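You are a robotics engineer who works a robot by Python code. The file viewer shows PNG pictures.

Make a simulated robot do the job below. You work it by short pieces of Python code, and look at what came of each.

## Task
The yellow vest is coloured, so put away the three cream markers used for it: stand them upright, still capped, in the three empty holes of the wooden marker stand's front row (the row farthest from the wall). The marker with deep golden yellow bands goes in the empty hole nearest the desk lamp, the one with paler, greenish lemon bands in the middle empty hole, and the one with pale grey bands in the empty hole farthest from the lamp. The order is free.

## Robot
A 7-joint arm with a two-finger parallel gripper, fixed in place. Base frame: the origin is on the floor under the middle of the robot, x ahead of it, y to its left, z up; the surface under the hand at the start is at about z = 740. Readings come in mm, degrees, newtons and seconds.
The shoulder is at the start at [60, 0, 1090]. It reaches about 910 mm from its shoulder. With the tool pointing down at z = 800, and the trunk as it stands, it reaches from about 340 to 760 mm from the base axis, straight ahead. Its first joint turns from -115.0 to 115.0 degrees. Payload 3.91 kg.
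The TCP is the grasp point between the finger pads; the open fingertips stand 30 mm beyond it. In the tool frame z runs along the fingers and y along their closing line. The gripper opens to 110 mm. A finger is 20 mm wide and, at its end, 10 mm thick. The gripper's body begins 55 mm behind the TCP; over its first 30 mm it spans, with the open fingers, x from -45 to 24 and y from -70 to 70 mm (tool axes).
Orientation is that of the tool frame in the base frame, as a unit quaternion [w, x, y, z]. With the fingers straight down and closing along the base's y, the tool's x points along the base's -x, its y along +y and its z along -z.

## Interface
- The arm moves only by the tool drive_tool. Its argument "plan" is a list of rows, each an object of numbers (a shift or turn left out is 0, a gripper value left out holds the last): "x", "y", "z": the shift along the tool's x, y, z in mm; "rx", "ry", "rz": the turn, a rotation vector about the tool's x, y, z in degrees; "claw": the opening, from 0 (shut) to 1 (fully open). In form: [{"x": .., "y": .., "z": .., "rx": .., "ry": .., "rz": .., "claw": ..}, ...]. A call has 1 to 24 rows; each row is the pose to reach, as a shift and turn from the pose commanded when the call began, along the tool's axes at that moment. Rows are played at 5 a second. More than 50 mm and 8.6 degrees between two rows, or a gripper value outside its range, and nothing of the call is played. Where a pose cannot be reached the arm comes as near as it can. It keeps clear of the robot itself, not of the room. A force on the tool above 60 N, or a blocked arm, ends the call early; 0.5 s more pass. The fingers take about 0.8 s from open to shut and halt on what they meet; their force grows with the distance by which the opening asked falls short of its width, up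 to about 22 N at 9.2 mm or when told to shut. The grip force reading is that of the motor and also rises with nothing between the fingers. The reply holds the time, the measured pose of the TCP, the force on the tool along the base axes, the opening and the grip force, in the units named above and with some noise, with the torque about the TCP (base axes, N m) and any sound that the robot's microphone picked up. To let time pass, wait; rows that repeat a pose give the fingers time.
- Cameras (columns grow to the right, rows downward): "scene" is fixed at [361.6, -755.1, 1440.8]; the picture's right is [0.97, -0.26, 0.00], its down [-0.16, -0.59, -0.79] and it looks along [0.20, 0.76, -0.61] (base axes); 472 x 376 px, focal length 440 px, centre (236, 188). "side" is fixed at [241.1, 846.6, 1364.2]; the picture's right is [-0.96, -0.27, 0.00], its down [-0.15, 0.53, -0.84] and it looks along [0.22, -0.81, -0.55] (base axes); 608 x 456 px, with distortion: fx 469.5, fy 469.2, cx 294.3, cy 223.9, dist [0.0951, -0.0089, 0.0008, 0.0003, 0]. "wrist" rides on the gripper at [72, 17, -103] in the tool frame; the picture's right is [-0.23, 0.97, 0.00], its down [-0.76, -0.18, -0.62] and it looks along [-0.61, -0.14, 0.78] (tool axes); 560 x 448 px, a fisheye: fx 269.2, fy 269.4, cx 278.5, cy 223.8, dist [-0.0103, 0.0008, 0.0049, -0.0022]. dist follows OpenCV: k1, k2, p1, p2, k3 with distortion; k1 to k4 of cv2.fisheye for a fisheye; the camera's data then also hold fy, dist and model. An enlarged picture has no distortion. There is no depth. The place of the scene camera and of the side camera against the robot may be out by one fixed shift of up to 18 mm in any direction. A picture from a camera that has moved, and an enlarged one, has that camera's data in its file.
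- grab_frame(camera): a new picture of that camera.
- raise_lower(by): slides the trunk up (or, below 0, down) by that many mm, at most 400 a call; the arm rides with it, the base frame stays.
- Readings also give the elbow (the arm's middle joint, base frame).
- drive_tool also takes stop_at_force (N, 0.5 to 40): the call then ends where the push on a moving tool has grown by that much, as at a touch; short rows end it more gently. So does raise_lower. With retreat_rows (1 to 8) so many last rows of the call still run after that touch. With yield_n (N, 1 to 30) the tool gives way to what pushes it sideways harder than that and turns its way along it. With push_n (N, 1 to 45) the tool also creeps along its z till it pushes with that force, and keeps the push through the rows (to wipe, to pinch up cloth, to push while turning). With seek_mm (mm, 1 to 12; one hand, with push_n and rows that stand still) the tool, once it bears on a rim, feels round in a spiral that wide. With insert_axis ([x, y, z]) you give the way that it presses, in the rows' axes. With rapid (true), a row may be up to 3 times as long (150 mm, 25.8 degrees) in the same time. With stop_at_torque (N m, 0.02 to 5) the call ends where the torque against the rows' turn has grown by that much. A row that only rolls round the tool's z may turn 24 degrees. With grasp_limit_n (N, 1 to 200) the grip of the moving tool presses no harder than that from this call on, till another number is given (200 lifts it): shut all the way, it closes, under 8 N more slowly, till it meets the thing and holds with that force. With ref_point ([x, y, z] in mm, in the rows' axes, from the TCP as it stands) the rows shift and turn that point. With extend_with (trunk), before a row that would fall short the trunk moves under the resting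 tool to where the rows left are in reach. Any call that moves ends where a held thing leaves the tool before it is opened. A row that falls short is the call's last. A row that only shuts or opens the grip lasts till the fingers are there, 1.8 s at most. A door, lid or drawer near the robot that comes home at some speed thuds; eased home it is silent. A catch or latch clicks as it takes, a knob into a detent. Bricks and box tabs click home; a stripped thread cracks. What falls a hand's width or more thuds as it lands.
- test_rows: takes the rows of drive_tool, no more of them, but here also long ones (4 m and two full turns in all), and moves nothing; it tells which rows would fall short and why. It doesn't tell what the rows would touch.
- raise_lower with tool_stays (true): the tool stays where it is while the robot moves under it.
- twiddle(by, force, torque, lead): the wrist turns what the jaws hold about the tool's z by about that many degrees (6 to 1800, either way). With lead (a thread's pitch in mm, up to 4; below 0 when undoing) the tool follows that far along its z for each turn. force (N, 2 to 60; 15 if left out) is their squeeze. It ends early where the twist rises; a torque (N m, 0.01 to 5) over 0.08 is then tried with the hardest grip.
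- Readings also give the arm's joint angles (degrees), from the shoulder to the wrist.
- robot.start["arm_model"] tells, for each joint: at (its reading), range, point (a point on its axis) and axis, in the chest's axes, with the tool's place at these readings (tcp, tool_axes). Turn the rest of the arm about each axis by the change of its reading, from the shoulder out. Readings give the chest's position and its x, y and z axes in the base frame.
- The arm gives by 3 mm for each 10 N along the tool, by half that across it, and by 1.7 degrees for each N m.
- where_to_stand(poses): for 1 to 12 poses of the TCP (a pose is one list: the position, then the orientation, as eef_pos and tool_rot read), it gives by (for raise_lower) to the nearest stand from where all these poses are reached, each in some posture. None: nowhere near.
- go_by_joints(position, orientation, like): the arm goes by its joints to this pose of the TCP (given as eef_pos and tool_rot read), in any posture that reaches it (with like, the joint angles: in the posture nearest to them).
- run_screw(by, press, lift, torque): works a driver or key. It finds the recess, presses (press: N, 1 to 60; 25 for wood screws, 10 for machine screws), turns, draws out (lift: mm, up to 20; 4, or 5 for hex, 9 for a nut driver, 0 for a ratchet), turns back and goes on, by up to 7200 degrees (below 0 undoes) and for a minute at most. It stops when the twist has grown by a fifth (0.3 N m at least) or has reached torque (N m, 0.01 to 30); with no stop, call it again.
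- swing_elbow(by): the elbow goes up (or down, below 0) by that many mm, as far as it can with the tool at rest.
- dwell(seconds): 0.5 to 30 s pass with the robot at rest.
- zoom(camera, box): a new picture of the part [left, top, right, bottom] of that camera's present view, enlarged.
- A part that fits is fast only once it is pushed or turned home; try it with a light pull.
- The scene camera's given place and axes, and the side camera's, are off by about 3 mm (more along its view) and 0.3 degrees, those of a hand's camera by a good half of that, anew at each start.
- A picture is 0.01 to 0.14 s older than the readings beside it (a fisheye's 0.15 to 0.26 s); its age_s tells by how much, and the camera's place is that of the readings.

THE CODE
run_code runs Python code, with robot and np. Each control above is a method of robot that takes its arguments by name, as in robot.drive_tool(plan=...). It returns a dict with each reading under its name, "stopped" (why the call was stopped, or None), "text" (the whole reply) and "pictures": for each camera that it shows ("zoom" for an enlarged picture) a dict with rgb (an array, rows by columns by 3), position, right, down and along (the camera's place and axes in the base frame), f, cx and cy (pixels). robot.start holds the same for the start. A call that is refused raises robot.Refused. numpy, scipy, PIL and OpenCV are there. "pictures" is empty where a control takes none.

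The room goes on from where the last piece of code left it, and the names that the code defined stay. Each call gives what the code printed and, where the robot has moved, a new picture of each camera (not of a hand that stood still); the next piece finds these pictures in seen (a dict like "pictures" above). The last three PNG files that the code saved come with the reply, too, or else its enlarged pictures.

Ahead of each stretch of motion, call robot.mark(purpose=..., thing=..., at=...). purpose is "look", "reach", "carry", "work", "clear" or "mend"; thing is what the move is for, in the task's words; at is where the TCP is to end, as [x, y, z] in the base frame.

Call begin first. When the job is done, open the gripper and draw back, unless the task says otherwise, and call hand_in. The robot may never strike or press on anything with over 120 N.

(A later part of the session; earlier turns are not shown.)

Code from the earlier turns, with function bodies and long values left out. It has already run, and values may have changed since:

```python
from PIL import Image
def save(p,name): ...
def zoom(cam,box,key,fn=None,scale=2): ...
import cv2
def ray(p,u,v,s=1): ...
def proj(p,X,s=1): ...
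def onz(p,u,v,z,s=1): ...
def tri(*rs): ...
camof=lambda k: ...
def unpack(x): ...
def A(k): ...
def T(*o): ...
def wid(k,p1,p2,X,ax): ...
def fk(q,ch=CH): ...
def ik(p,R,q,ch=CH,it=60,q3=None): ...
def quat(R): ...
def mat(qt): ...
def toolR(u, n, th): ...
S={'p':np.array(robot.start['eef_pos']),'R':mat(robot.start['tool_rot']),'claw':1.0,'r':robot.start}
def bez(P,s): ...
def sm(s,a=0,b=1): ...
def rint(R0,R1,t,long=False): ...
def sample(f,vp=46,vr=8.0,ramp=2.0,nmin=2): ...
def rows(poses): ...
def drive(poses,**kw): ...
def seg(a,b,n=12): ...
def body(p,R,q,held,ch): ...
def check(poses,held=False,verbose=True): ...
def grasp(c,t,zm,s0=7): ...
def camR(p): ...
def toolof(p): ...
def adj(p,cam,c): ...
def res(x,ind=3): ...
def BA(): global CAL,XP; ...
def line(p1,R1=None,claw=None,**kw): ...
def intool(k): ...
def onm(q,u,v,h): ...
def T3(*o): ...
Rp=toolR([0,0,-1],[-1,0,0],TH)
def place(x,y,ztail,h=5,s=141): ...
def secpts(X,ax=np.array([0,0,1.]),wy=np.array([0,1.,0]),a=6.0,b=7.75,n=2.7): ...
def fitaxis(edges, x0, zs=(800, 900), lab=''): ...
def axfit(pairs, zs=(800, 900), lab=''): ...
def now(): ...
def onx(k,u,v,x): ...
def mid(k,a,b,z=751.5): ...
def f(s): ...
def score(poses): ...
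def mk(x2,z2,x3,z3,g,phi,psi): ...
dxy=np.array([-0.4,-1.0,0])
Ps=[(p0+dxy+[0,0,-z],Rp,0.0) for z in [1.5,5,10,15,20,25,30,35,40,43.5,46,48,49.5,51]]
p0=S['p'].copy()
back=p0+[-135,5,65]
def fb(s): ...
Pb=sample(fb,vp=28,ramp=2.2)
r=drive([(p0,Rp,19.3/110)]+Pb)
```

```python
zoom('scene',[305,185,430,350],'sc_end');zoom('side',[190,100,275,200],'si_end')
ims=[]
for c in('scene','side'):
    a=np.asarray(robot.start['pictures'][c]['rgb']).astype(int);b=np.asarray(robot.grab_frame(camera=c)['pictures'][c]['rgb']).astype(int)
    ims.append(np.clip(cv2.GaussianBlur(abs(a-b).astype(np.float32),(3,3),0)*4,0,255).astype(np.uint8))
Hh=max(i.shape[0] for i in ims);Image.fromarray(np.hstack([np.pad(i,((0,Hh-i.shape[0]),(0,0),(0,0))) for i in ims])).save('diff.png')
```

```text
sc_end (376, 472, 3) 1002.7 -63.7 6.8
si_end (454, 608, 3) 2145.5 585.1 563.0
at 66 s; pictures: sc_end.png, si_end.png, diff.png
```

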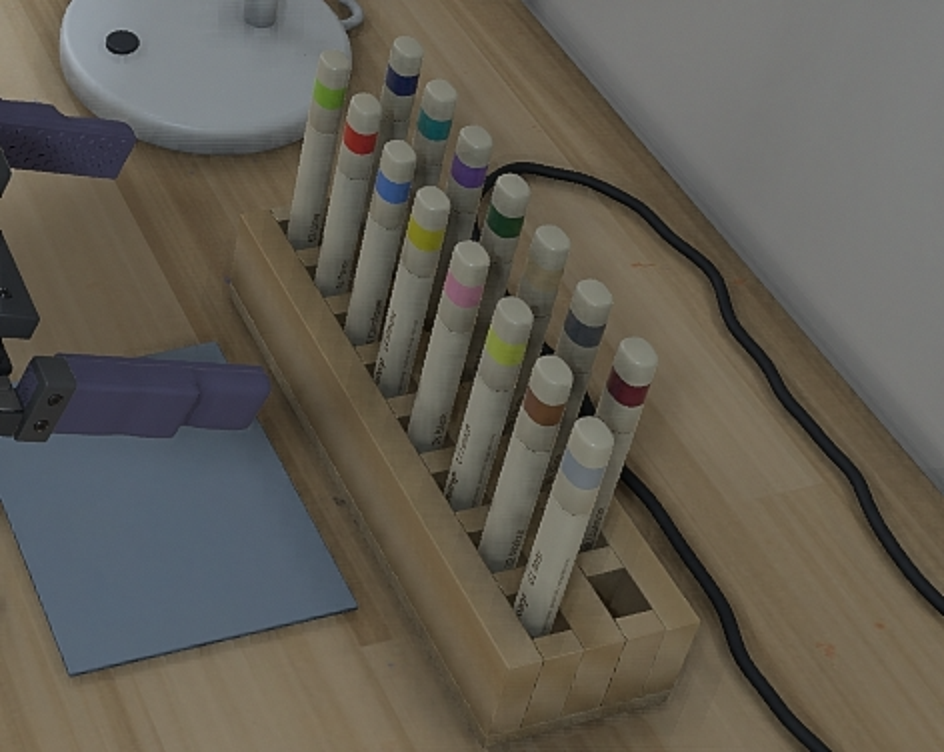

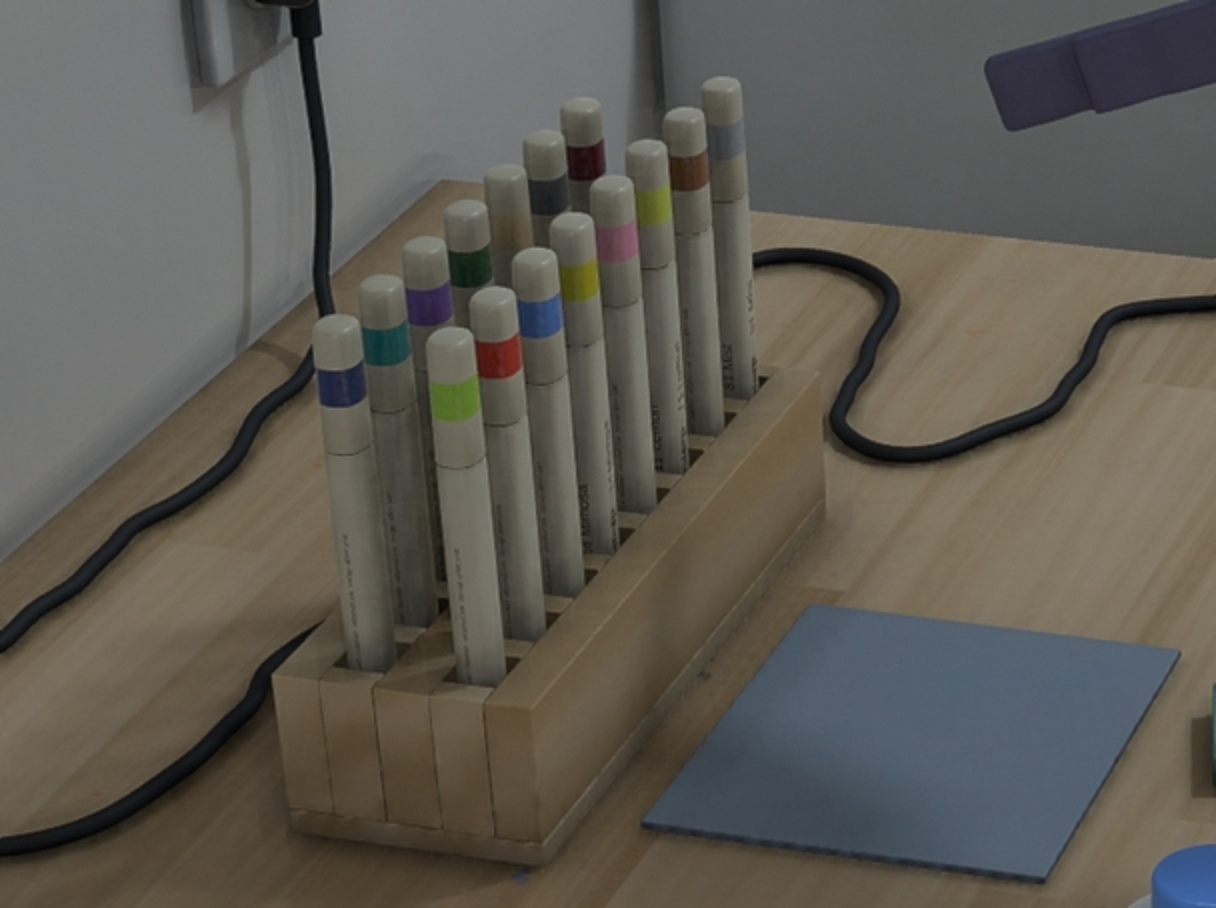

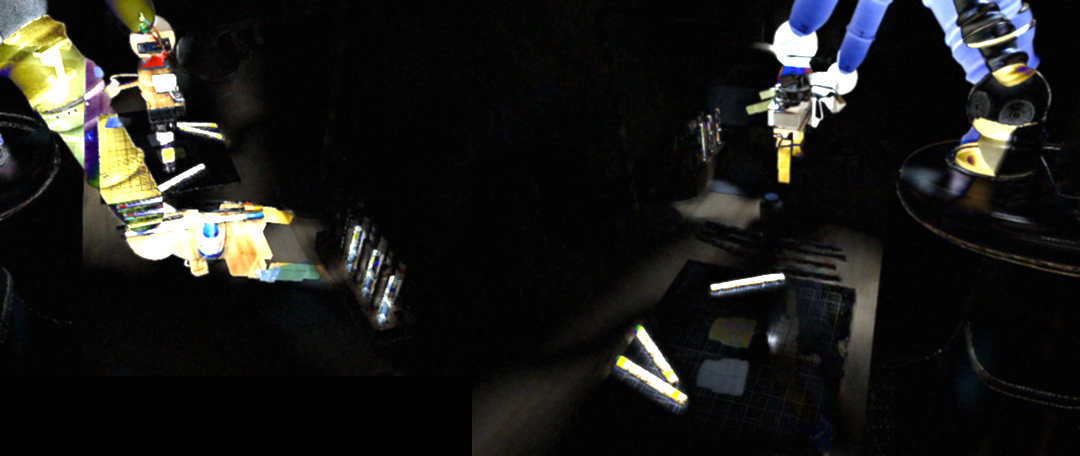

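Request:
hand_in()

```text
Handed in.
```

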